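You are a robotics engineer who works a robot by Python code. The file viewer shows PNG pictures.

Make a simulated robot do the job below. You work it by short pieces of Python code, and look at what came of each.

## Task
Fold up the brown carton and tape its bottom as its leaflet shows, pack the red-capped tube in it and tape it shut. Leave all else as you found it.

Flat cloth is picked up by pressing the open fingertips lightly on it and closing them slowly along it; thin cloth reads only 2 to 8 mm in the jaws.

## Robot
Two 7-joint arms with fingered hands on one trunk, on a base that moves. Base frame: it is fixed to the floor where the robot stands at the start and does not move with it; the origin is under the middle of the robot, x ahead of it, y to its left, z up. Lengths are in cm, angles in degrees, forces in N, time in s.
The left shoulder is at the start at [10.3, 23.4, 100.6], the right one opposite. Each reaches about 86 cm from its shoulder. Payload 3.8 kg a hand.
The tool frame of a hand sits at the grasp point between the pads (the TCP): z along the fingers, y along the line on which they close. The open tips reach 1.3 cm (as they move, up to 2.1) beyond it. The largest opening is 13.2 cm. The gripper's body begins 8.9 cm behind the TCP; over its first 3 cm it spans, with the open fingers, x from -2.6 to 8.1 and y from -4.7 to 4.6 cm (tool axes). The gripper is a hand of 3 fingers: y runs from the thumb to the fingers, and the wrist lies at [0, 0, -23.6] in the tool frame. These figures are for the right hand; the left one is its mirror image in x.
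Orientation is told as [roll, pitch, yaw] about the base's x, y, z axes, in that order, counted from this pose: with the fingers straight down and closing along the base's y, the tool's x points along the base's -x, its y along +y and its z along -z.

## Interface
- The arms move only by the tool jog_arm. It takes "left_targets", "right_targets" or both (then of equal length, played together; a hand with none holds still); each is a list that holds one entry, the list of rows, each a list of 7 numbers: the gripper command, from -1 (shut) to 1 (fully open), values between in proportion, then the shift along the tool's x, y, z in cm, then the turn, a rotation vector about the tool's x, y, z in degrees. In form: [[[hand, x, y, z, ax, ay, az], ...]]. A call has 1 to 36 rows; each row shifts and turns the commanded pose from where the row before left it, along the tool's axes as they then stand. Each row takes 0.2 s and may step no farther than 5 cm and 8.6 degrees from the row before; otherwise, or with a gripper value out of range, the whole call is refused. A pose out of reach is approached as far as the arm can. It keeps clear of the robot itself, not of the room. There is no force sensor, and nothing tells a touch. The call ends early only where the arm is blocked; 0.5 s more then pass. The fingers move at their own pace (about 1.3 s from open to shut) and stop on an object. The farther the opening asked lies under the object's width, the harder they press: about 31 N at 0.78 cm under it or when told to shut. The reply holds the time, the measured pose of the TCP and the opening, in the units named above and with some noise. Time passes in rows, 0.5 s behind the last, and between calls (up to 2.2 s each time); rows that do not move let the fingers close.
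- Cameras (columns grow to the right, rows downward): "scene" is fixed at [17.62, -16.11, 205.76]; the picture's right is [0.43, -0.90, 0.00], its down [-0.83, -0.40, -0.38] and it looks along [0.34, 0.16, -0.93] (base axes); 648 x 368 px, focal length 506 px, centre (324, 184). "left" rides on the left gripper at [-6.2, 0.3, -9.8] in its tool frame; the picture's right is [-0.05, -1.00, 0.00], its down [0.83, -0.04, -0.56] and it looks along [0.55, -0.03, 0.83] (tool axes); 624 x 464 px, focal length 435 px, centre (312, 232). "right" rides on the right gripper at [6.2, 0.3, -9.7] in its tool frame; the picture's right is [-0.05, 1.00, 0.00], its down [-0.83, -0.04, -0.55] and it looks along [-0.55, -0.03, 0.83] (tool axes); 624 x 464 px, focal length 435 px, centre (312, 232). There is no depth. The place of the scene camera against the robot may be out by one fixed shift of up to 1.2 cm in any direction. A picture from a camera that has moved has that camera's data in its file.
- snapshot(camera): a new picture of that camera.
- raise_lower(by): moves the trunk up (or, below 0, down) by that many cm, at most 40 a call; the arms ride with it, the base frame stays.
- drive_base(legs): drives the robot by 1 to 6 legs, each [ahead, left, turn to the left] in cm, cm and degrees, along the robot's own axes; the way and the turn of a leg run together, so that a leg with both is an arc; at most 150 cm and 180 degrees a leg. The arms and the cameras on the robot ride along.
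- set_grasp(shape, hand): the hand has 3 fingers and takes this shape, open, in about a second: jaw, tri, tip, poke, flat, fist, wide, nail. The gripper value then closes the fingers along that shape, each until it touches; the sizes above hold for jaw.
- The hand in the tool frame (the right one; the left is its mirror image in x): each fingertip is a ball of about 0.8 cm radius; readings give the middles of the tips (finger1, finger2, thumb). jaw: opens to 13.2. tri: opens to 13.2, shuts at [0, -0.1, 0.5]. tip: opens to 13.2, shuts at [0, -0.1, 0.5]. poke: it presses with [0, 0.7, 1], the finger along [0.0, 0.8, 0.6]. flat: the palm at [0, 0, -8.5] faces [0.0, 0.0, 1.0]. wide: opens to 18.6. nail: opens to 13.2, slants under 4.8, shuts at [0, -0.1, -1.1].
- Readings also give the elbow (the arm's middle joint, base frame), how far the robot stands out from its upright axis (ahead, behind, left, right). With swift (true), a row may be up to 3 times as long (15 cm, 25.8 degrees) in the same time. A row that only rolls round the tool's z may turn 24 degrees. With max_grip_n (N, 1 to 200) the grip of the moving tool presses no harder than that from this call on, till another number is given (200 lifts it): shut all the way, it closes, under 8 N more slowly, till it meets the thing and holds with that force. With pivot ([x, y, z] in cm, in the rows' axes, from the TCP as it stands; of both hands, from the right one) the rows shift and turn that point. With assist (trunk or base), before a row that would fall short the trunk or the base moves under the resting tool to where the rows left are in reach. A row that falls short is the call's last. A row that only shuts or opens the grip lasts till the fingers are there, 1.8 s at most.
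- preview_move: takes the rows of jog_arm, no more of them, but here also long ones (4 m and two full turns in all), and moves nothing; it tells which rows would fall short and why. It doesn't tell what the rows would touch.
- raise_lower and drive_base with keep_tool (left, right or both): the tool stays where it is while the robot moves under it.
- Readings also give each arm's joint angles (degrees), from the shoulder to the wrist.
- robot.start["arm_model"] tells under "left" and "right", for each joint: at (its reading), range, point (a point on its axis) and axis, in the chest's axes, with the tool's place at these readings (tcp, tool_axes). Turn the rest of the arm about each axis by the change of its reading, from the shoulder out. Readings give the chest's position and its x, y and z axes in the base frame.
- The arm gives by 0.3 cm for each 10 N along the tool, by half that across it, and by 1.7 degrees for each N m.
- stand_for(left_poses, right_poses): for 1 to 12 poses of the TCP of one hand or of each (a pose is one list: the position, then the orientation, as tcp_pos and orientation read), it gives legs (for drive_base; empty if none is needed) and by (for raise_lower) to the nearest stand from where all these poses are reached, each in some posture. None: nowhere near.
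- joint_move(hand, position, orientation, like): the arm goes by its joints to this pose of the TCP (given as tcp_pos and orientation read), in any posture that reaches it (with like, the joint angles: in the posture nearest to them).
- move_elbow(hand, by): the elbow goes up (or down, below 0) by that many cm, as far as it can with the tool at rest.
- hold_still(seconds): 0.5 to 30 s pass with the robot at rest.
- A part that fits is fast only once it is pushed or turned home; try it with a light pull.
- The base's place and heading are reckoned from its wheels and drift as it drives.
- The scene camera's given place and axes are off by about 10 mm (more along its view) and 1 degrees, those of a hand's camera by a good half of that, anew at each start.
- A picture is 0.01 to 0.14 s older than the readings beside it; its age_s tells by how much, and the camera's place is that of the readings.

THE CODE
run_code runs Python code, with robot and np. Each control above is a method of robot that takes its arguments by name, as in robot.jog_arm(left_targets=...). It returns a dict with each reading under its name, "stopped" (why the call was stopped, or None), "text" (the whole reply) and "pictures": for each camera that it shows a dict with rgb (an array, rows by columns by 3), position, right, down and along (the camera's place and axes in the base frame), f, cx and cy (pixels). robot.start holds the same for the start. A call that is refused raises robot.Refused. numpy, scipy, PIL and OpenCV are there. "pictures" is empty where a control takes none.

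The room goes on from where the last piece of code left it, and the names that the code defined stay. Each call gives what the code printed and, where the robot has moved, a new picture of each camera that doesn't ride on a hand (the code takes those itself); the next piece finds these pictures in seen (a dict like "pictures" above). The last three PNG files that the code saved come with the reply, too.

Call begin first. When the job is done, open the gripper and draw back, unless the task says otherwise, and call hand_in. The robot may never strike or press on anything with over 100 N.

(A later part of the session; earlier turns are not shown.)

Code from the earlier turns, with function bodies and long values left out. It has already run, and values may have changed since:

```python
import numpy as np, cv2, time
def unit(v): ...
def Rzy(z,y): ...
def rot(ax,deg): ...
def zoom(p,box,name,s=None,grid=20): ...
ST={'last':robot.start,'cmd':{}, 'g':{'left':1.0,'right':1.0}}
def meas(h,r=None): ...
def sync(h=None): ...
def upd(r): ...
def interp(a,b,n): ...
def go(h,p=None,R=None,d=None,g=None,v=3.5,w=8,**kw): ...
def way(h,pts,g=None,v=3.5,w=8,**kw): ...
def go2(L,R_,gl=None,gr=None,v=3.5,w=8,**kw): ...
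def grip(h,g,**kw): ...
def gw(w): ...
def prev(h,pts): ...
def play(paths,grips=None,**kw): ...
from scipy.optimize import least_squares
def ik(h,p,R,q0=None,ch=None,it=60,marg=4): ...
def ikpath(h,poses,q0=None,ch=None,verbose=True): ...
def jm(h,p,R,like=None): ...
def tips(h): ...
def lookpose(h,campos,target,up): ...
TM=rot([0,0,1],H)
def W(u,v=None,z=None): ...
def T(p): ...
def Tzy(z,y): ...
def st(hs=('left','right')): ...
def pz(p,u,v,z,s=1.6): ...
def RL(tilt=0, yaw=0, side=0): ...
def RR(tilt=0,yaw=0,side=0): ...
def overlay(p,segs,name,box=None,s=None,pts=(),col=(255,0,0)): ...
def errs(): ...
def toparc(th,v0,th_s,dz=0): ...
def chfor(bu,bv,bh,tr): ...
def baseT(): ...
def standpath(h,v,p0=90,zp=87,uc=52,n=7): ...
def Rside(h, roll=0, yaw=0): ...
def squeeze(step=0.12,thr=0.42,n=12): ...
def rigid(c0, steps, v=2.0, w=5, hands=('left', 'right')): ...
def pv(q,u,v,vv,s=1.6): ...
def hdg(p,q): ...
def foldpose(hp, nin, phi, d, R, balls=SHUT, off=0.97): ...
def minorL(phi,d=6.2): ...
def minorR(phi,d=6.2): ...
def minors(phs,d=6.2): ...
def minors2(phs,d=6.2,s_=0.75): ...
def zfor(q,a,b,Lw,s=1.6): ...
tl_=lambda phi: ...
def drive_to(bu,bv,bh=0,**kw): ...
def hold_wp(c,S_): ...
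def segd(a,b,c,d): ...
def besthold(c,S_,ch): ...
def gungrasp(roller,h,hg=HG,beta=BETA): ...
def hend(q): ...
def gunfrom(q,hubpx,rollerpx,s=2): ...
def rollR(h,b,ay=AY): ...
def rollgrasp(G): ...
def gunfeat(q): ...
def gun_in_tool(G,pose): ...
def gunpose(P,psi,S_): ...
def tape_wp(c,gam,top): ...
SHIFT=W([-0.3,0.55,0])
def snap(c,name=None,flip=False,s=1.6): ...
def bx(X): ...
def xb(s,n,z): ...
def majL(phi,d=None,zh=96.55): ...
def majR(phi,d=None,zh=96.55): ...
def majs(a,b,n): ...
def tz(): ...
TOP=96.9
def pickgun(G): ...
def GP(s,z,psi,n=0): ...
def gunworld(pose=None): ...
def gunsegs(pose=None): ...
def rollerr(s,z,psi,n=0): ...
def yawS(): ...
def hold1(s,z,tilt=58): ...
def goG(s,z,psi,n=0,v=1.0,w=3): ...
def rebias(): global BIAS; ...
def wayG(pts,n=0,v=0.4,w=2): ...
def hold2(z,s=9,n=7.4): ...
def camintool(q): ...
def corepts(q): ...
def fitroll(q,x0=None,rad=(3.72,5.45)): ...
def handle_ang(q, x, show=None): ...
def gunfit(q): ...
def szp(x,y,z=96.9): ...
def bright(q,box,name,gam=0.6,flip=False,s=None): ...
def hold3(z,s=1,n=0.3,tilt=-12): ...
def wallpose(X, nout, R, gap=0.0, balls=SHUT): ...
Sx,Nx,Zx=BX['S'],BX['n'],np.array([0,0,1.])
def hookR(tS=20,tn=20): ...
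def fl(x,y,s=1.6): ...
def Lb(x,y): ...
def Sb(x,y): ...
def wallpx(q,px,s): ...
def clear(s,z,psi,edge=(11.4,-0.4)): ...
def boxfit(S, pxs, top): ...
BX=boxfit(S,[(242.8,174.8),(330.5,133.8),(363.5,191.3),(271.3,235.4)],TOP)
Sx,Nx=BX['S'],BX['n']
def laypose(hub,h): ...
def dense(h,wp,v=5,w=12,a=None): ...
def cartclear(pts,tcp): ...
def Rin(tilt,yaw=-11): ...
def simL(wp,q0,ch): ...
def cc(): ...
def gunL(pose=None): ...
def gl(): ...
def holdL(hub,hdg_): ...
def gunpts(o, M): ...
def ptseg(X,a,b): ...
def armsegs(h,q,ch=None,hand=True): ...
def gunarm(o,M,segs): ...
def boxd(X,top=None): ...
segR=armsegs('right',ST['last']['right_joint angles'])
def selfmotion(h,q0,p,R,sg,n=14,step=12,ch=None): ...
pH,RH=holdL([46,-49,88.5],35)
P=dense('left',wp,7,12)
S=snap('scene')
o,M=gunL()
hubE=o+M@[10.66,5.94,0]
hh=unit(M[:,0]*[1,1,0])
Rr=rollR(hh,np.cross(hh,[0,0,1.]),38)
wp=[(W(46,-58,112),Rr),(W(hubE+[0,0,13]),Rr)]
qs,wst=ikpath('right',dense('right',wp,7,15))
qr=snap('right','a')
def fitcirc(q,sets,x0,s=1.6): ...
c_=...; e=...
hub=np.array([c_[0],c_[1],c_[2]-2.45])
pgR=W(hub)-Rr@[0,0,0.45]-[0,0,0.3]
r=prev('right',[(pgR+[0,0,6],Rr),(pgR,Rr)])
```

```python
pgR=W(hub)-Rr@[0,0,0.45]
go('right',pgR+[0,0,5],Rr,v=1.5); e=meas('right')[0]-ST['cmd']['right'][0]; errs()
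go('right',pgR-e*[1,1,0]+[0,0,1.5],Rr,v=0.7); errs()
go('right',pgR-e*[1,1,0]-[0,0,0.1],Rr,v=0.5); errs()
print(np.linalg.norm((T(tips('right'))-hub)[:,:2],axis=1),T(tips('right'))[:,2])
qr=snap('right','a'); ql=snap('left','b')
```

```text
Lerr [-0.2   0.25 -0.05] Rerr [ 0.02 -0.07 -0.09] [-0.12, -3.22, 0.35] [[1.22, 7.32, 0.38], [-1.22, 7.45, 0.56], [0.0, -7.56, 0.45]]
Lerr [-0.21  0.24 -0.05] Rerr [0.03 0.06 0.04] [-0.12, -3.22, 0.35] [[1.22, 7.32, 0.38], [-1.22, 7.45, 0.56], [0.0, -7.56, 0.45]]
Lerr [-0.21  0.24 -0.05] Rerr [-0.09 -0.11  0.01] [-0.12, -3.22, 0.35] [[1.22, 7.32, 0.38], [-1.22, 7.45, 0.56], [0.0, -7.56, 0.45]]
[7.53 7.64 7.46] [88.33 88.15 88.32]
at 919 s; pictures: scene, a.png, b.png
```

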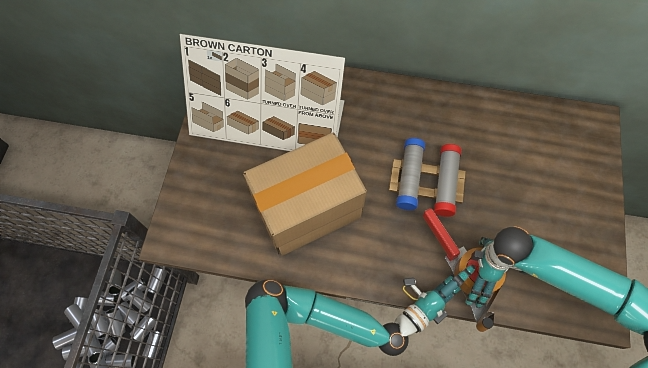

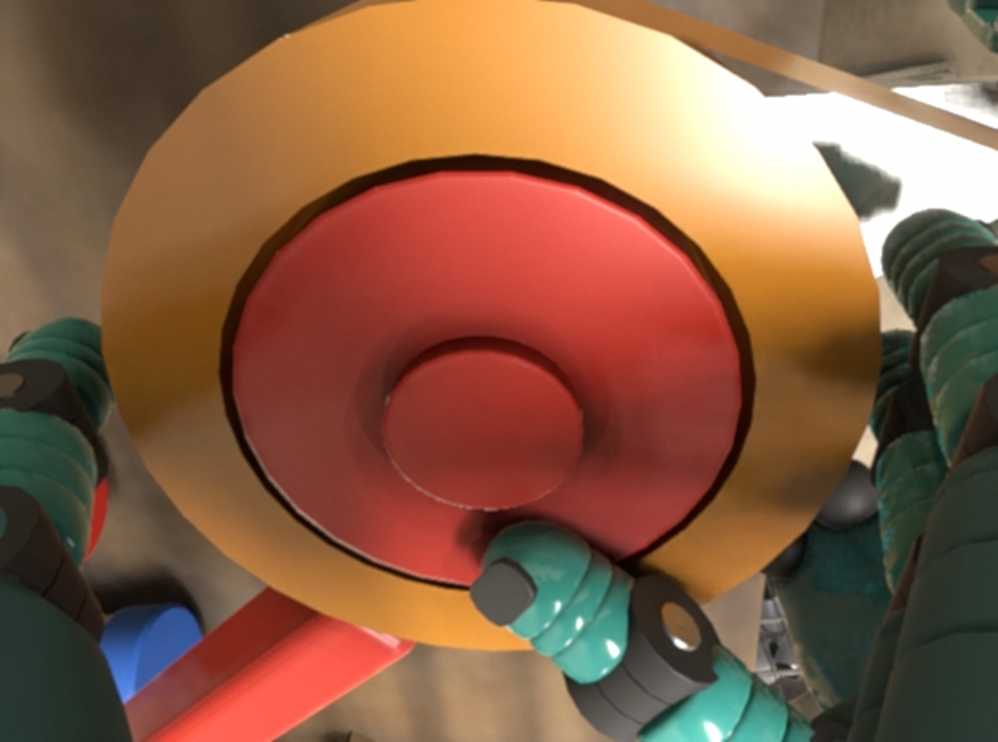

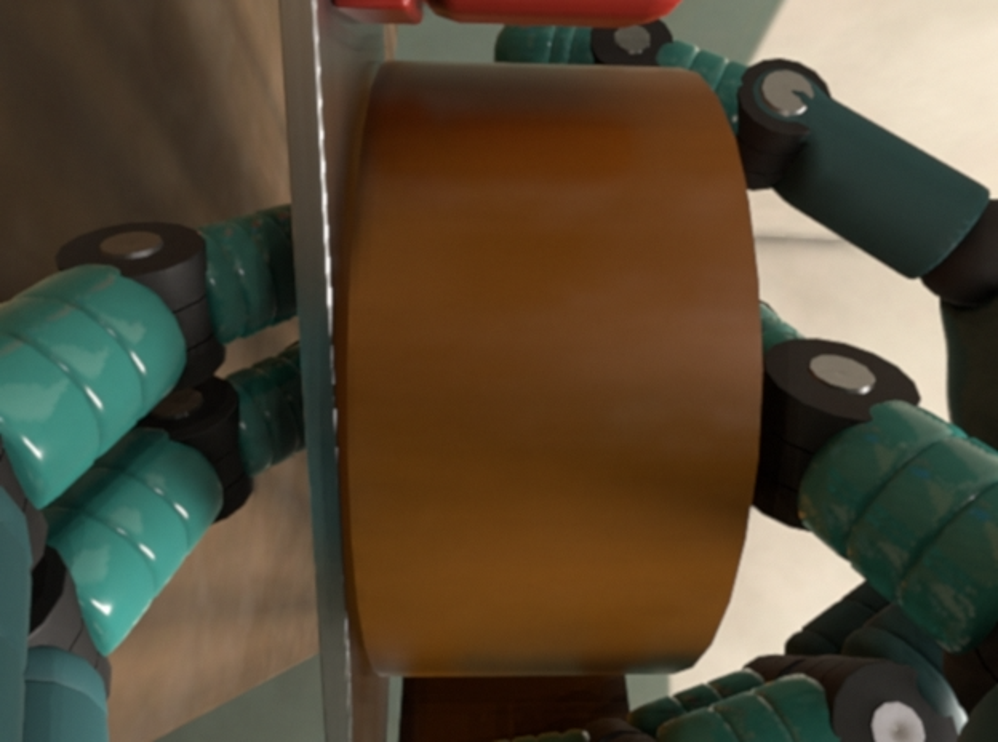

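```python
grip('right',-1,max_grip_n=200); upd(robot.hold_still(seconds=1.5)); st(); print(ST['last']['right_fingertips'])
if 9.2<ST['last']['right_width']<10.2:
    grip('left',gw(7.0)); upd(robot.hold_still(seconds=0.5)); st()
    zl=ST['cmd']['left'][1][:,2]
    go('left',d=-zl*9,v=0.8); st()
qr=snap('right','a')
```

```text
L T [ 45.44 -45.07  88.13] z [ 0.77 -0.63 -0.  ] y [-0.  0. -1.] w 4.75 | err [-0.26  0.25 -0.03] 0.3 | q [ 70  35 -89 112 -47 -59 -75] elb [29. -1. 97.]
R T [ 46.19 -47.99  88.74] z [-0.  0. -1.] y [-1.    0.06  0.  ] w 9.74 | err [-0.09 -0.12  0.01] 0.2 | q [104  56 -84 102 -86  79  72] elb [ 33. -74. 118.]
[[1.13, 5.82, 0.6], [-1.2, 5.67, 0.52], [0.03, -5.79, 0.37]]
L T [ 45.48 -45.07  88.12] z [ 0.77 -0.63 -0.01] y [-0.01  0.   -1.  ] w 6.96 | err [-0.23  0.25 -0.04] 0.2 | q [ 70  35 -89 112 -47 -59 -75] elb [29. -1. 97.]
R T [ 46.35 -47.98  88.51] z [ 0. -0. -1.] y [-1.    0.06 -0.  ] w 9.74 | err [ 0.07 -0.11 -0.22] 0.1 | q [104  56 -84 102 -86  79  72] elb [ 33. -74. 118.]
L T [ 38.52 -39.33  88.28] z [ 0.77 -0.63 -0.01] y [-0.01  0.   -1.  ] w 6.96 | err [-0.19  0.31  0.06] 0.2 | q [ 62  44 -93 125 -55 -64 -77] elb [25.  4. 97.]
R T [ 46.31 -47.98  88.51] z [-0. -0. -1.] y [-1.    0.06  0.  ] w 9.74 | err [ 0.03 -0.1  -0.22] 0.1 | q [102  55 -85 101 -86  78  71] elb [ 33. -74. 118.]
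at 927 s; pictures: scene, a.png
```

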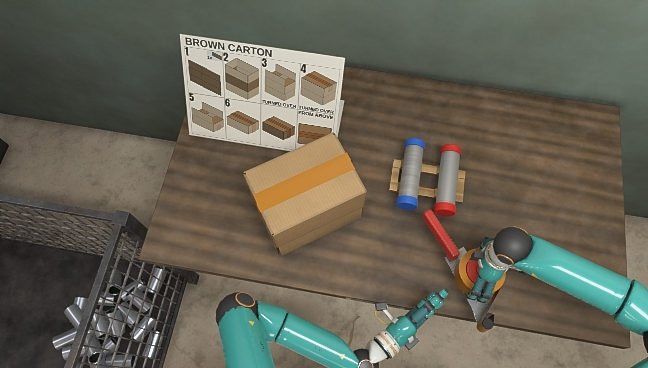

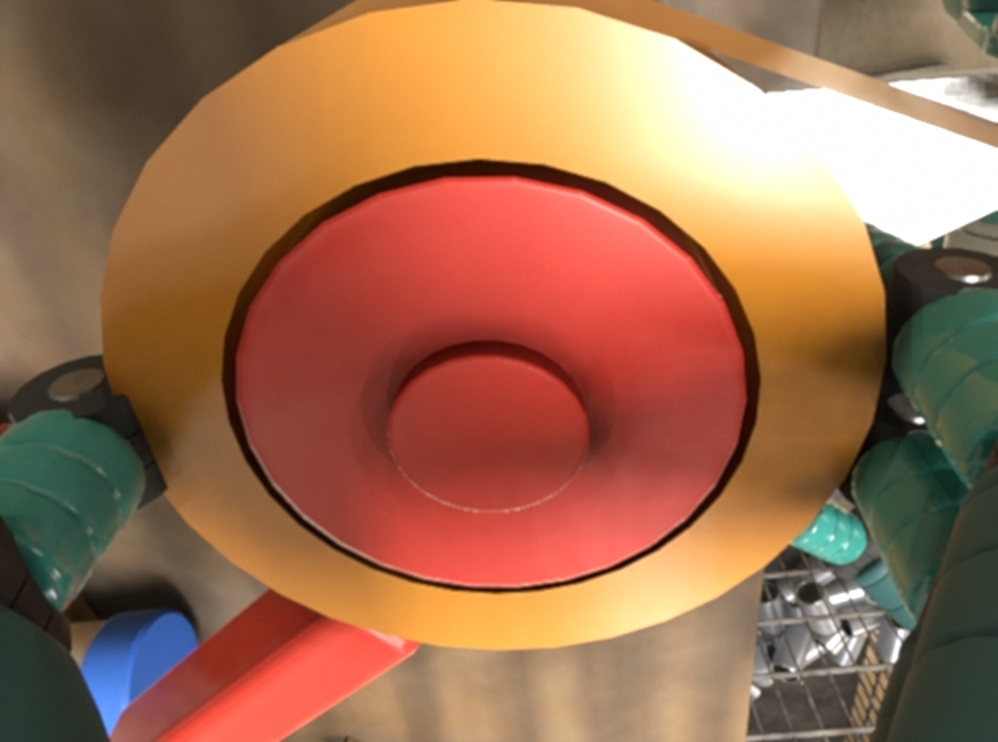

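```python
go('left',d=W(0,3,18),v=2.5); st(['left'])
hcur=unit((np.array([58.61,-34.56,0])-[49.52,-41.77,0])); h2=rot([0,0,1],29.1)@unit(np.array([46.3-33.98,-47.95+49.81,0])); print(np.degrees(np.arctan2(hcur[1],hcur[0])),np.degrees(np.arctan2(h2[1],h2[0])))
GT=gun_in_tool(dict(hub=hub,h=h2),(pgR,Rr))
pl,Rl=laypose([51,-58,81.35],[0,1,0]); print(T(pl))
way('right',[(pl+W(-1,0,7),rot([0,0,1],-25)@Rl),(pl+[0,0,4],Rl),(pl+[0,0,1],Rl)],v=1.5,w=4); st(['right'])
for dz in (0.5,0.2,-0.1,-0.35):
    go('right',pl+[0,0,dz],Rl,v=0.3); print(dz,T(meas('right')[0]),T(meas('right')[0]-ST['cmd']['right'][0]))
```

```text
EXTRA {'left hand out of reach, approached as far as the arm can': 'row 6 (row 6: joint 4 at its end (1 is at the shoulder); short by 0.8 cm and 0.0 degrees)'}
STOPPED: None
L T [ 38.56 -37.31 101.  ] z [ 0.77 -0.63 -0.01] y [-0.01  0.01 -1.  ] w 6.96 | err [0. 0. 0.] 0.0 | q [  36   38  -48  144  -19  -50 -128] elb [15.  4. 89.]
38.420723739916625 37.68533733359669
[ 51.  -58.   81.8]
R T [ 51.02 -58.05  82.84] z [ 0. -0. -1.] y [-0.65 -0.76  0.  ] w 9.69 | err [ 0.02 -0.05  0.04] 0.2 | q [ 94  61 -86  90 -89  73   1] elb [ 30. -78. 115.]
0.5 [ 51.   -58.07  82.25] [-0.   -0.07 -0.05]
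0.2 [ 51.06 -58.08  82.13] [ 0.06 -0.08  0.13]
-0.1 [ 51.01 -58.15  81.67] [ 0.01 -0.15 -0.03]
-0.35 [ 51.08 -58.19  81.51] [ 0.08 -0.19  0.06]
at 935 s; pictures: scene
```

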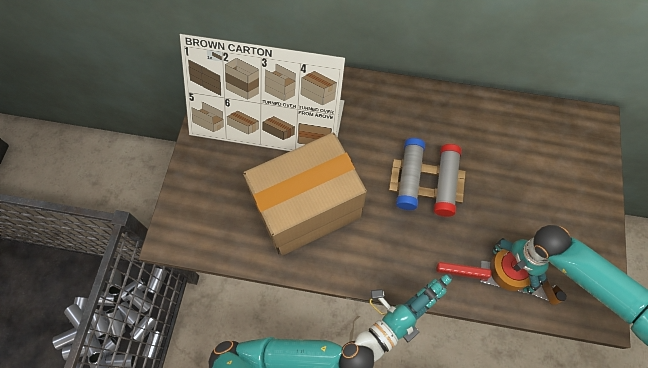

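```python
for dz in (-0.55,-0.75,-0.95):
    go('right',pl+[0,0,dz],Rl,v=0.3); e=T(meas('right')[0]-ST['cmd']['right'][0]); print(dz,T(meas('right')[0]),e)
    if e[2]>0.22: break
go('right',d=[0,0,0.1]); grip('right',1); upd(robot.hold_still(seconds=1.0))
go('right',d=[0,0,14],v=2); st()
qr=snap('right','a')
```

```text
-0.55 [ 51.03 -58.15  81.48] [ 0.03 -0.15  0.23]
L T [ 38.71 -37.25 100.91] z [ 0.77 -0.63 -0.01] y [-0.01  0.   -1.  ] w 6.96 | err [ 0.15  0.06 -0.09] 0.3 | q [  36   38  -48  144  -19  -50 -128] elb [15.  4. 89.]
R T [ 50.93 -57.98  95.27] z [ 0.  0. -1.] y [-0.65 -0.76  0.  ] w 13.2 | err [-0.07  0.02 -0.08] 0.2 | q [104  66 -81  92 -80  85   0] elb [ 29. -79. 121.]
at 940 s; pictures: scene, a.png
```

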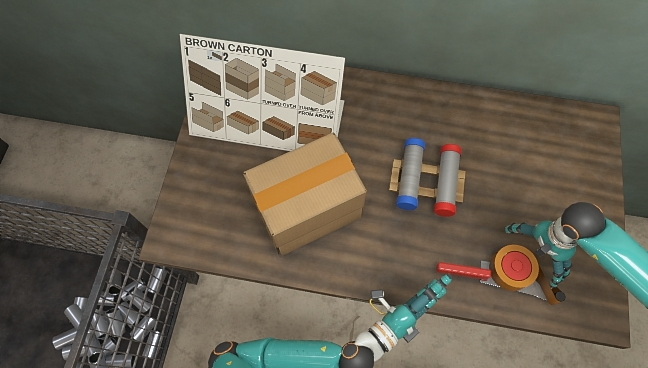

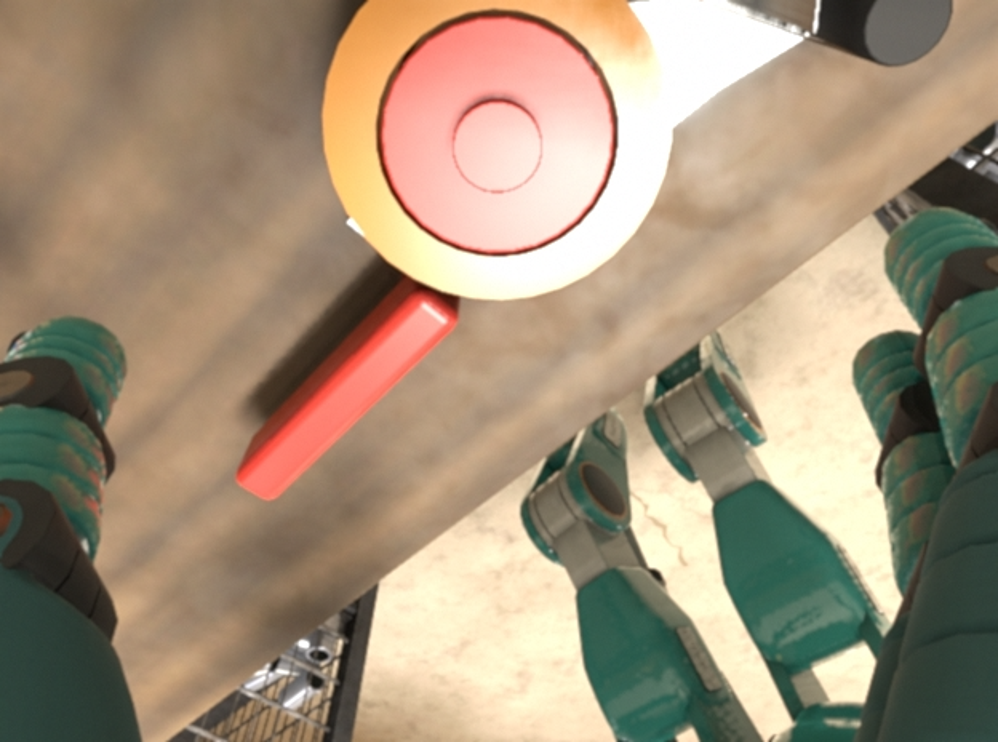

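```python
def tipsfor(w): return np.array([[1.22,w/2+0.8,0.5],[-1.22,w/2+0.8,0.5],[0,-w/2-0.8,0.42]])
def openwall(X,nout,tilt,w,ysign,gap=0.0):
    # open fingertips on a wall: hand points down and inward by tilt, y along the wall
    nout=unit(nout); z=-Zx*np.cos(np.radians(tilt))-nout*np.sin(np.radians(tilt)); y=np.cross(Zx,nout)*ysign
    B0=tipsfor(w); best=None
    for a in np.arange(-12,12.1,0.25):
        R=rot(Zx,a)@Rzy(z,y); d=(B0@R.T)@nout; e=abs(d[:2].min()-d[2])
        if best is None or e<best[0]: best=(e,R)
    R=best[1]; B=B0@R.T; k=np.argmin(B[:2]@nout); m=(B[k]+B[2])/2
    return W(np.array(X)+nout*(0.8+gap)-m),TM@R
S=snap('scene'); zoom(S,(220,120,380,270),'a.png',grid=10,s=7)
for bu,bv in ((4,-8),(7,-10)):
  ch=chfor(bu,bv,0,8)
  for h,sg in (('left',1),('right',-1)):
    for ys in (1,-1):
        o=[]
        for c,Sd in ((BX['c'],Sx),(np.array([53,-2,0]),np.array([0,1.,0]))):
            p,R=openwall(c+Sd*sg*12.35+[0,0,TOP-3],Sd*sg,35,8,ys)
            q_,e,an=ik(h,p,R,[110,70,-70,100,-70,80,0],ch); o.append((np.round(q_).astype(int).tolist(),round(e,1)))
        print(bu,bv,h,ys,o)
```

```text
4 -8 left 1 [([106, 95, -73, 133, -81, 49, 95], np.float64(0.0)), ([101, 87, -69, 103, -51, 70, 28], np.float64(0.0))]
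4 -8 left -1 [([101, 93, -64, 138, -94, 54, -61], np.float64(0.0)), ([88, 89, -54, 110, -59, 66, -135], np.float64(0.0))]
4 -8 right 1 [([99, 33, -24, 52, -95, 111, -168], np.float64(1.1)), ([97, 73, -57, 113, -72, 64, -113], np.float64(0.0))]
4 -8 right -1 [([120, 22, -86, 6, -47, 111, -28], np.float64(0.8)), ([107, 72, -70, 106, -59, 64, 47], np.float64(0.0))]
7 -10 left 1 [([104, 102, -71, 139, -78, 47, 92], np.float64(0.0)), ([99, 93, -69, 109, -49, 69, 27], np.float64(0.0))]
7 -10 left -1 [([55, 63, 0, 140, -98, 95, -68], np.float64(0.4)), ([86, 97, -54, 115, -55, 63, -138], np.float64(0.0))]
7 -10 right 1 [([104, 40, -47, 56, -73, 101, -168], np.float64(0.0)), ([98, 72, -58, 119, -75, 62, -105], np.float64(0.0))]
7 -10 right -1 [([116, 37, -74, 41, -53, 101, -9], np.float64(0.0)), ([108, 73, -71, 113, -62, 60, 53], np.float64(0.0))]
at 940 s; pictures: a.png
```

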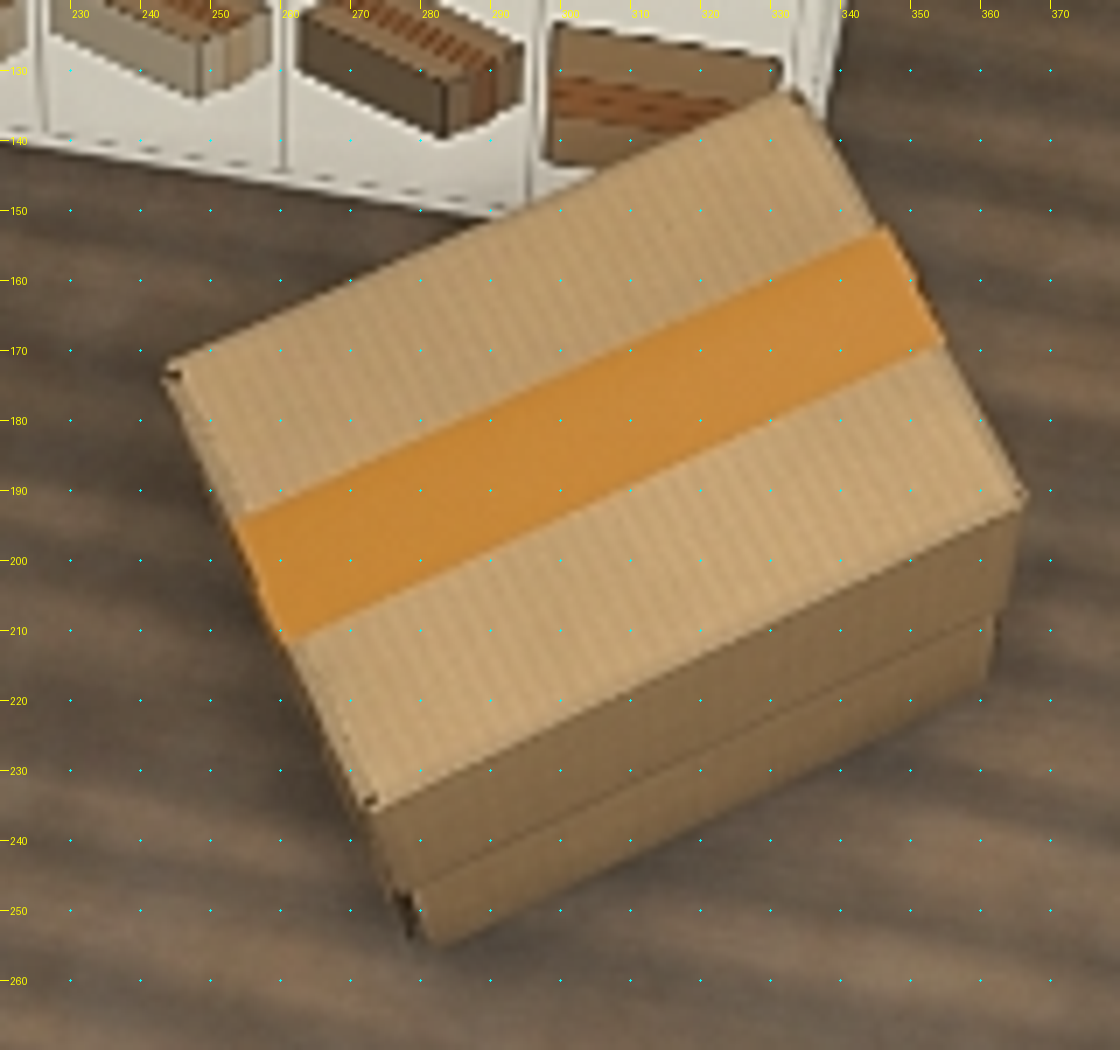

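```python
go('right',W(47,-56,112),RR(20,0),v=3.5,w=8)
go('left',W(50,-30,114),RL(60,-35)@rot([0,0,1],30),v=3.5,w=8); st()
p,R=W(46,-18,116),RL(25,-20)
q_,e,an=ik('left',p,R,[120,70,-60,110,-70,80,0]); print(q_,e)
try: jm('left',p,R,q_)
except robot.Refused as ex: print(ex)
st()
```

```text
L T [ 50.09 -29.96 113.78] z [ 0.71 -0.49 -0.5 ] y [0.7  0.57 0.44] w 6.96 | err [ 0.09  0.04 -0.22] 0.4 | q [ 168   60 -145  128   18  -19 -174] elb [ 17.   0. 143.]
R T [ 47.13 -56.06 112.09] z [ 0.34 -0.   -0.94] y [ 0. -1.  0.] w 13.2 | err [ 0.13 -0.06  0.09] 0.2 | q [118  77 -72 112 -82  91 -27] elb [ 24. -81. 128.]
[116.58  76.56 -62.36 112.03 -79.6   88.44 -45.22] 0.00029227825155275723
L T [ 46.04 -18.01 116.02] z [ 0.39 -0.15 -0.91] y [ 0.34  0.94 -0.  ] w 6.96 | err [0. 0. 0.] 0.0 | q [116  76 -60 112 -80  90 -45] elb [ 24.  10. 127.]
R T [ 47.13 -56.04 112.09] z [ 0.34 -0.   -0.94] y [ 0. -1.  0.] w 13.2 | err [ 0.13 -0.04  0.09] 0.2 | q [119  77 -71 112 -82  91 -27] elb [ 24. -81. 128.]
at 949 s; pictures: scene
```

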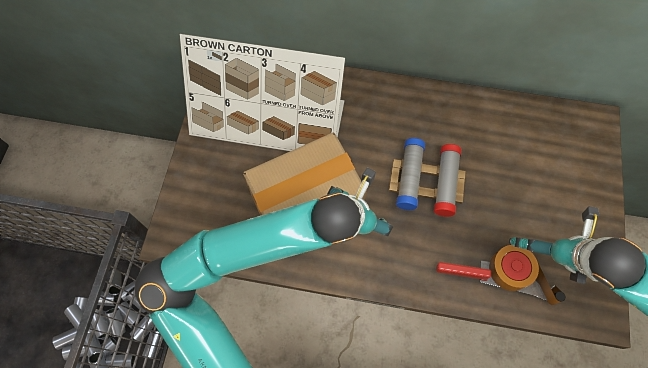

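```python
drive_to(6,-12,0)
r=upd(robot.raise_lower(by=-6)); sync(); print(r['trunk travel left (down, up)'])
go('left',W(50,20,112),RL(10,20),v=3.5,g=gw(8))
p,R=lookpose('right',W(50,-22,122),W(60,-14,85),TM@np.array([1,0.4,0])); print(T(p),ik('right',p,R))
go('right',p,R,g=1,v=3.5); st()
qr=snap('right','a'); S=snap('scene')
B_=boxfit(S,[(244.6,173.8),(332.6,133),(365.4,190.4),(272.8,234.4)],TOP)
def boxsegs(B,top,bot=None,hs=12.35,hn=8.95):
    C=[B['c']+B['S']*a*hs+B['n']*b*hn for a,b in ((1,1),(-1,1),(-1,-1),(1,-1))]; z=lambda t:np.array([0,0,t])
    s=[(C[i]+z(top),C[(i+1)%4]+z(top)) for i in range(4)]+[(B['c']+B['S']*hs+z(top),B['c']-B['S']*hs+z(top))]
    if bot: s+=[(c+z(top),c+z(bot)) for c in C]
    return s
overlay(qr,boxsegs(B_,TOP-0.2,78.1),'b.png',pts=[np.array([75.9,-25.33,79.2])])
```

```text
base [  5.8 -11.8   0.6] None {}
[-37.9, 10.2]
[ 53.06 -19.64 111.1 ] (array([ 111.06,   70.61,  -39.44,  136.91, -105.55,   88.12,  -18.81]), np.float64(0.0025547780832038502), np.float64(0.00803749511334407))
L T [ 50.18  19.95 111.96] z [ 0.16  0.06 -0.98] y [-0.34  0.94  0.  ] w 7.88 | err [ 0.18 -0.05 -0.04] 0.3 | q [127  90 -59 106 -71 114 -21] elb [ 29.  38. 120.]
R T [ 53.2  -19.51 110.83] z [ 0.71  0.35 -0.61] y [ 0.4  -0.91 -0.06] w 13.2 | err [ 0.14  0.12 -0.27] 0.2 | q [ 110   69  -38  137 -106   90  -19] elb [ 40. -56. 115.]
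size 23.799098779004357 16.91188078784045 angle 90.58976113997491
c [57.78 -4.39  0.  ] heading 126.69188265660836
at 957 s; pictures: scene, a.png, b.png
```

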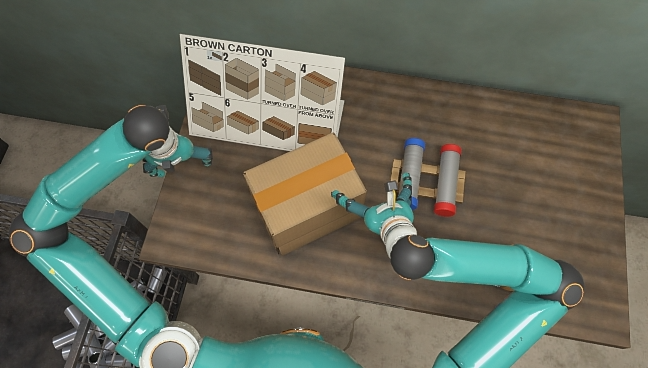

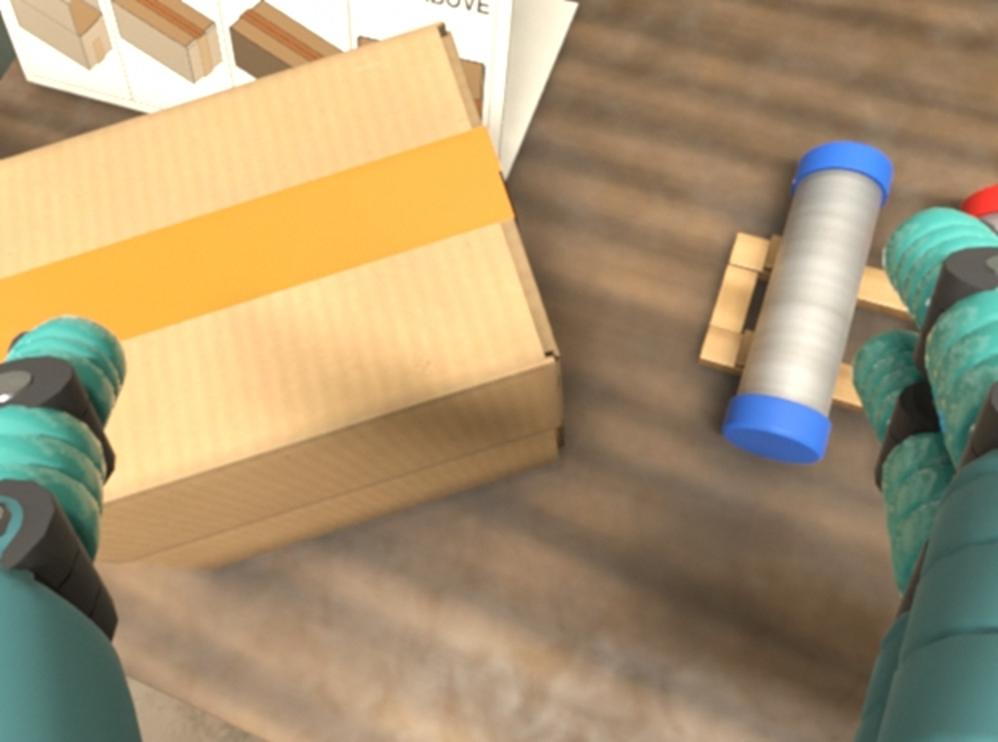

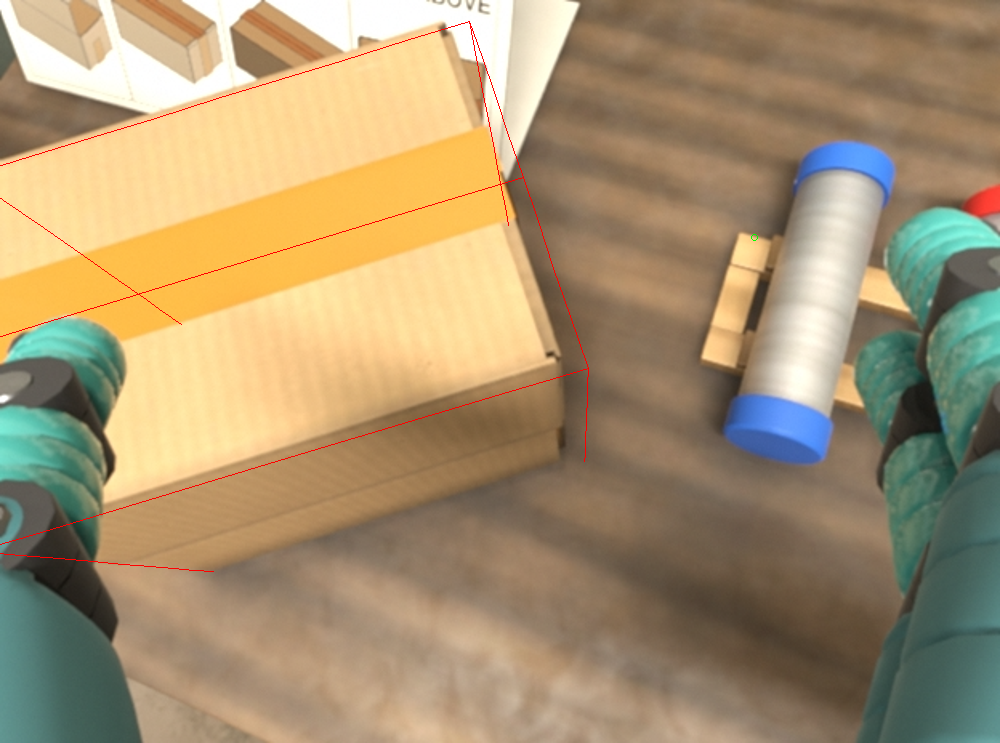

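```python
print('rack',pz(qr,738,233,79.2))
d1=pz(qr,443,31,TOP-0.3)-pz(S,332.6,133,TOP-0.3,1); d2=pz(qr,550,354,TOP-0.3)-pz(S,365.4,190.4,TOP-0.3,1); print(d1,d2,SHIFT)
SHIFT=SHIFT+W((d1+d2)/2)
S=snap('scene'); BX=boxfit(S,[(244.6,173.8),(332.6,133),(365.4,190.4),(272.8,234.4)],TOP); Sx,Nx=BX['S'],BX['n']
def ends(gap,z,tilt=22,B=None):
    B=B or BX
    return (openwall(B['c']+B['S']*12.3+[0,0,z],B['S'],tilt,8,1,gap),openwall(B['c']-B['S']*12.3+[0,0,z],-B['S'],tilt,8,-1,gap))
for gap,z in ((2.5,TOP+6),(2,TOP-3.5)):
    L_,R_=ends(gap,z); print(ik('left',*L_),ik('right',*R_))
```

```text
rack [ 75.88 -24.33  79.2 ]
[-0.2   0.93  0.  ] [0.01 0.91 0.  ] [-0.43  0.45  0.  ]
size 23.799098779004353 16.911880787840445 angle 90.58976113997493
c [57.68 -3.47  0.  ] heading 126.69188265660836
(array([123.08,  98.73, -69.62, 125.08, -61.54,  77.1 ,  86.15]), np.float64(0.010065854984827262), np.float64(0.02744291737976715)) (array([129.74,  27.75, -74.15,  21.03, -64.98, 111.  , -13.78]), np.float64(0.016729717147707553), np.float64(0.08955576210674061))
(array([111.32,  98.42, -74.32, 131.7 , -73.61,  63.92,  87.61]), np.float64(0.0017693155933025072), np.float64(0.0043283968894671)) (array([114.94,  32.39, -59.81,  40.97, -77.8 , 103.9 ,  -5.36]), np.float64(0.011717003935522443), np.float64(0.0513299051430565))
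at 957 s; pictures: none, as the robot has not moved
```

```python
L1,R1=ends(2.5,TOP+6); L2,R2=ends(1.5,TOP-3.2); R1=(R2[0]+W(-Nx*9-Sx*1.5+Zx*8),R2[1]); R15=(R2[0]+W(-Nx*6-Sx*0.5),R2[1])
r=prev('right',[R1,R15,R2])
go2(L1,R1,gl=gw(8),gr=gw(8),v=3,w=7)
go2(ends(1.5,TOP)[0],R15,v=2); go2(L2,R2,v=1.5); st()
S=snap('scene'); zoom(S,(200,110,420,290),'a.png',grid=0); qr=snap('right','b'); ql=snap('left','c')
```

```text
every row is in reach
right fingertips at the last pose, as now bent (base frame): [[65.8, -4.6, 92.8], [63.9, -3.5, 93.7], [72.6, 8.6, 93.3]]
L T [48.64  8.87 93.71] z [ 0.18 -0.33 -0.93] y [-0.87 -0.49  0.  ] w 7.88 | err [ 0.05 -0.   -0.19] 0.5 | q [108  97 -70 130 -74  65  88] elb [ 26.  41. 116.]
R T [ 67.15 -15.75  93.74] z [-0.26  0.27 -0.93] y [-0.72 -0.69  0.  ] w 7.95 | err [ 0.24 -0.03 -0.16] 0.3 | q [117  33 -66  40 -72 102  -6] elb [ 47. -36. 112.]
at 964 s; pictures: scene, a.png, b.png, c.png
```

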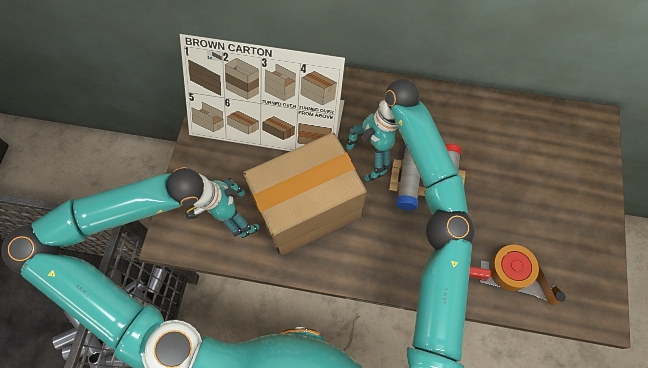

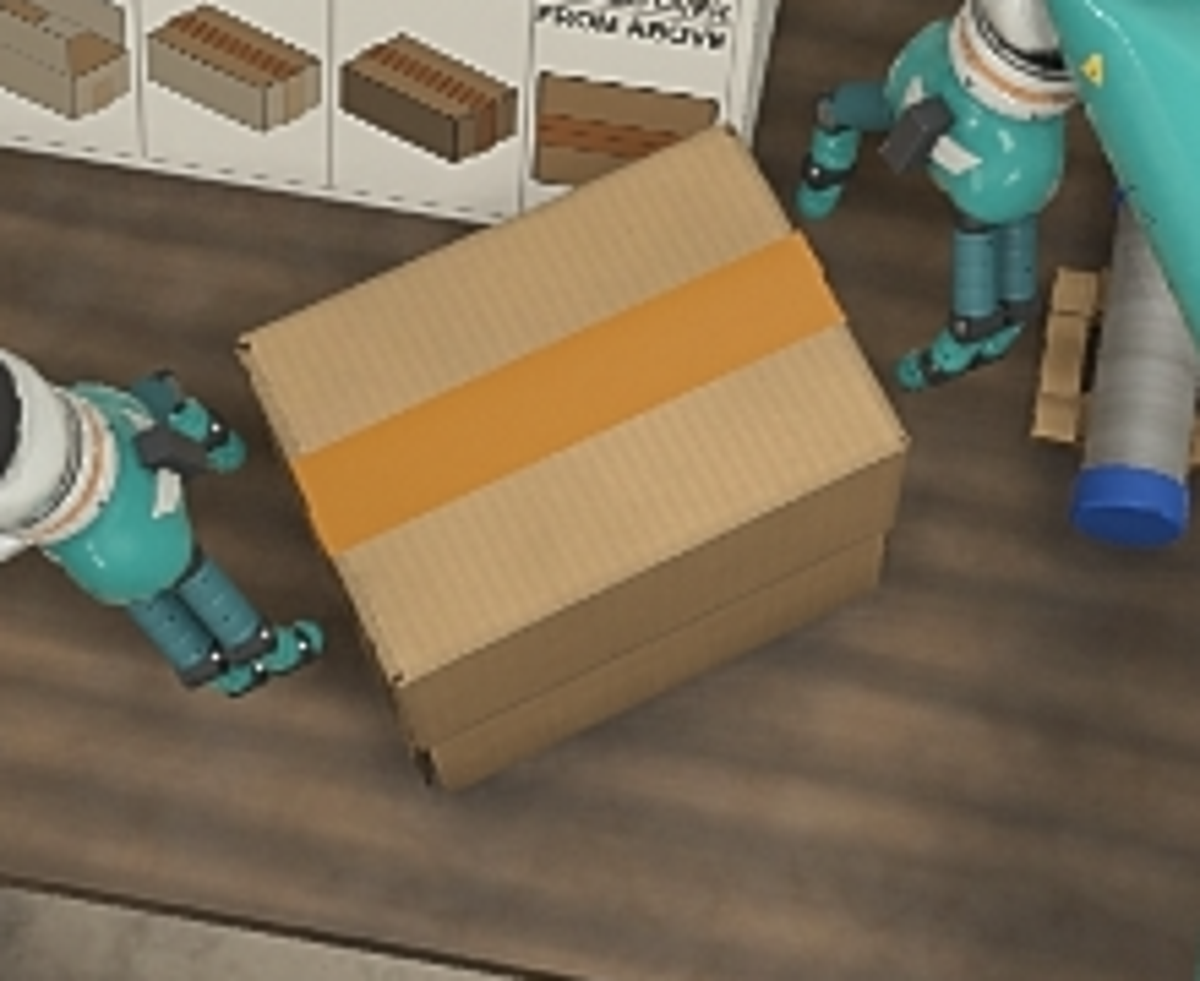

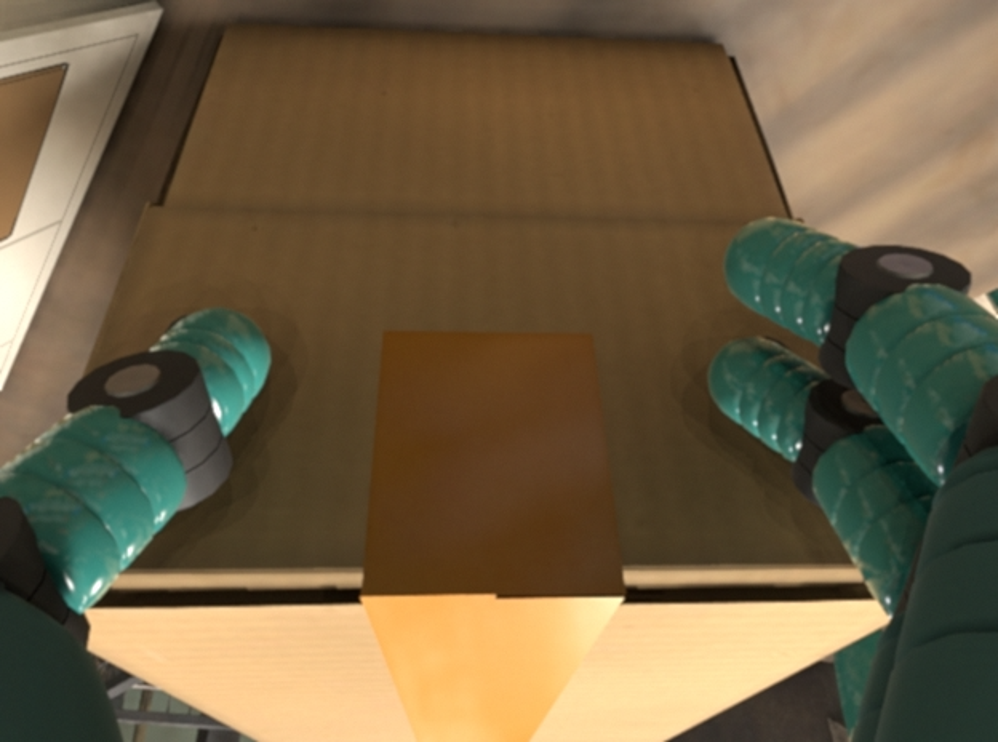

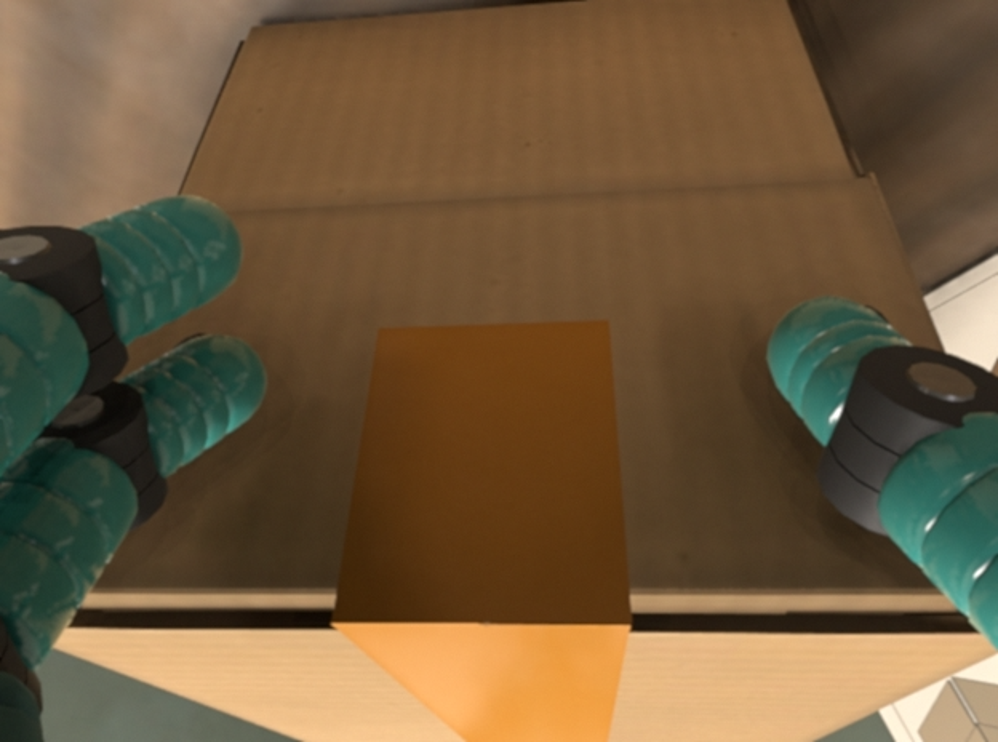

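```python
def esum(Sd): return (T(meas('left')[0]-ST['cmd']['left'][0])@Sd,-T(meas('right')[0]-ST['cmd']['right'][0])@Sd)
go2(*ends(0.5,TOP-3.2),v=0.5); e0=sum(esum(Sx)); print(esum(Sx))
for g_ in (0.2,0.0,-0.15,-0.3,-0.45,-0.6):
    go2(*ends(g_,TOP-3.2),v=0.3); e=esum(Sx); print(g_,np.round(e,2),'gap %.2f'%(T(meas('left')[0]-meas('right')[0])@Sx))
    if sum(e)-e0>0.45: break
c0=BX['c']+[0,0,93]
rigid(c0,[(c0+[0,0,1.5],np.eye(3))],v=0.5)
ql=snap('left','c'); print(esum(Sx))
```

```text
(np.float64(-0.0522729756997659), np.float64(0.14017734449719849))
0.2 [-0.19  0.16] gap 28.04
0.0 [-0.03  0.31] gap 27.95
-0.15 [0.15 0.46] gap 27.97
(np.float64(0.21723580633095893), np.float64(0.3076766142668688))
at 967 s; pictures: scene, c.png
```

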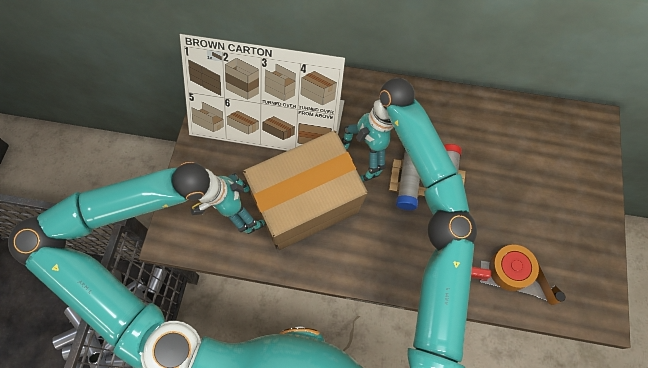

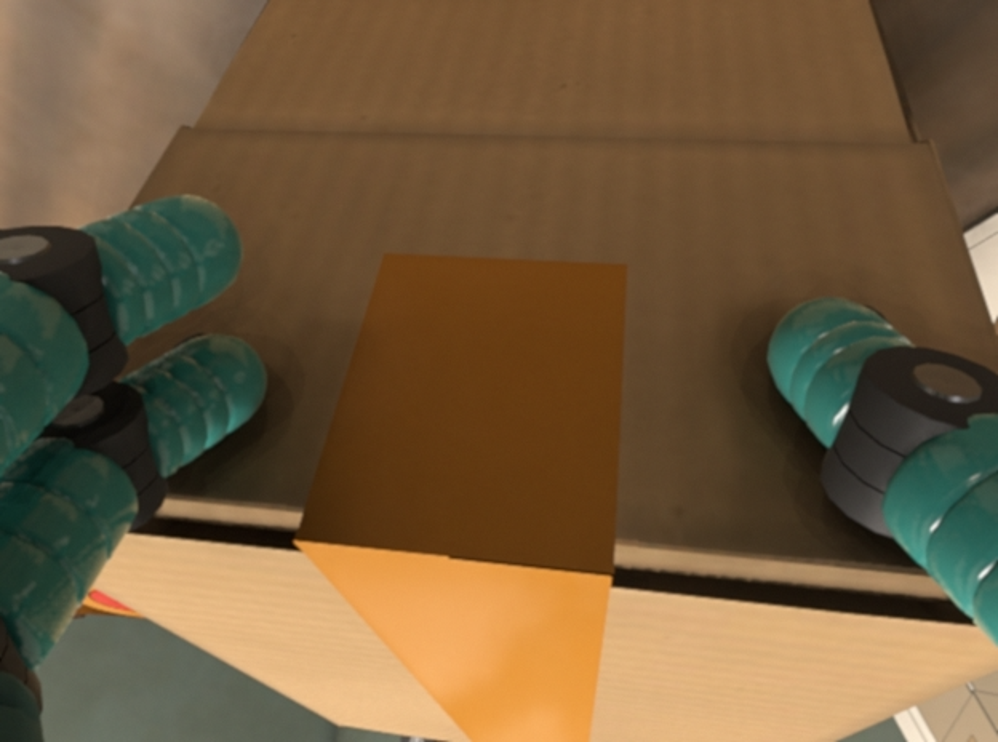

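```python
rigid(c0+[0,0,1.5],[(c0+[0,0,0.0],np.eye(3))],v=0.4)
go2(*ends(1.8,TOP-3.2),v=0.5)
S=snap('scene'); zoom(S,(220,120,380,270),'a.png',grid=10,s=7)
play({'left':[ST['cmd']['left']],'right':[ST['cmd']['right']]},{'left':-1,'right':-1}); upd(robot.hold_still(seconds=2.5)); st()
print(ST['last']['left_fingertips'],ST['last']['right_fingertips'])
```

```text
L T [48.44  9.05 93.77] z [ 0.18 -0.32 -0.93] y [-0.87 -0.49  0.  ] w 0.0 | err [ 0.03 -0.07 -0.13] 0.3 | q [106  97 -69 131 -75  65  88] elb [ 26.  41. 117.]
R T [ 67.14 -15.92  93.77] z [-0.26  0.27 -0.93] y [-0.72 -0.69  0.  ] w 0.0 | err [ 0.04  0.03 -0.13] 0.2 | q [116  32 -66  40 -72 102  -7] elb [ 47. -36. 111.]
[[-1.14, -0.12, 0.21], [1.21, 0.15, 0.3], [0.06, 0.19, -0.06]] [[1.23, -0.08, 0.3], [-1.18, -0.11, 0.28], [-0.02, 0.01, 0.03]]
at 976 s; pictures: scene, a.png
```

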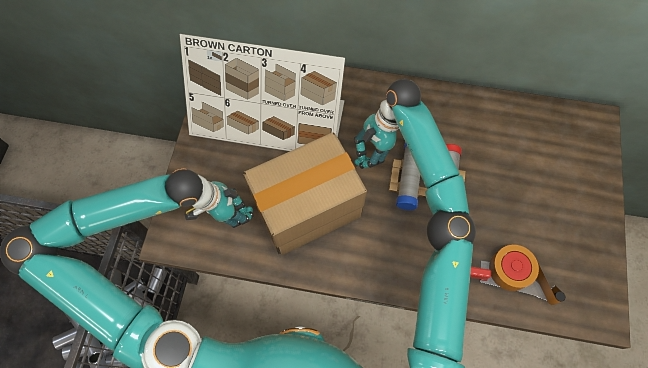

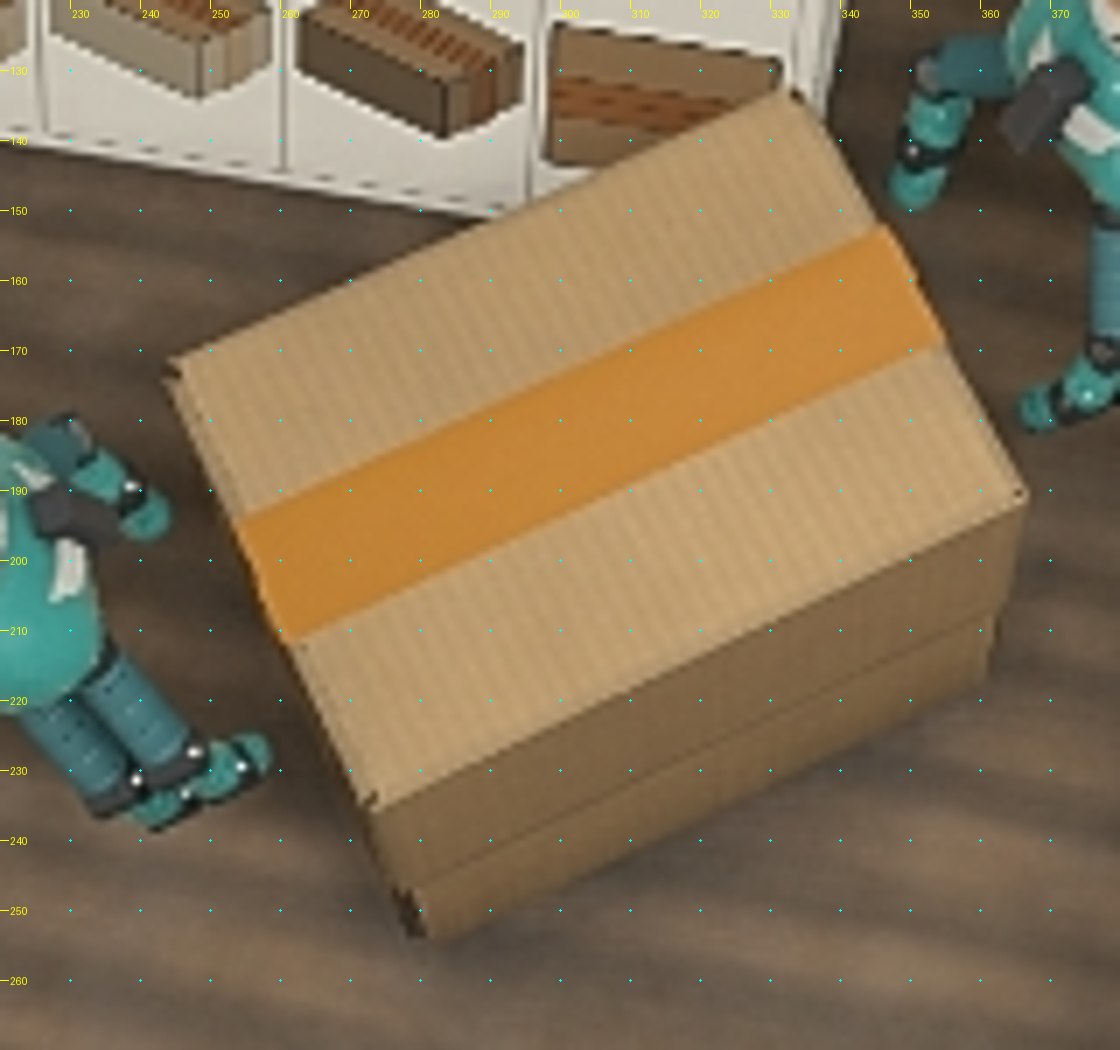

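```python
def tipwall(h,X,nout,R,gap):
    B=np.array(ST['last'][h+'_fingertips'])@(TM.T@R).T; k=np.argmin(B@nout)
    return W(np.array(X)+nout*(0.8+gap)-B[k]),R
def ends2(gap,z,tilt=24,B=None):
    B=B or BX; out=[]
    for h,sg in (('left',1),('right',-1)):
        no=B['S']*sg; zz=-Zx*np.cos(np.radians(tilt))-no*np.sin(np.radians(tilt))
        out.append(tipwall(h,B['c']+no*12.35+[0,0,z],no,Tzy(zz,-B['n']),gap))
    return out
go2(*ends2(0.6,TOP-3.2),v=0.5,w=2); e0=sum(esum(Sx)); print(esum(Sx))
for g_ in (0.2,0.0,-0.15,-0.3,-0.45,-0.6):
    go2(*ends2(g_,TOP-3.2),v=0.3); e=esum(Sx); print(g_,np.round(e,2),'gap %.2f'%(T(meas('left')[0]-meas('right')[0])@Sx))
    if sum(e)-e0>0.5: break
rigid(c0,[(c0+[0,0,1.5],np.eye(3))],v=0.5)
ql=snap('left','c'); print(esum(Sx))
```

```text
(np.float64(-0.09166613959408126), np.float64(-0.009469581467014515))
0.2 [-0.26  0.13] gap 28.99
0.0 [-0.09  0.07] gap 28.70
-0.15 [0.07 0.03] gap 28.51
-0.3 [0.09 0.16] gap 28.37
-0.45 [0.26 0.43] gap 28.47
(np.float64(0.25002552869010236), np.float64(0.42831130084721647))
at 981 s; pictures: scene, c.png
```

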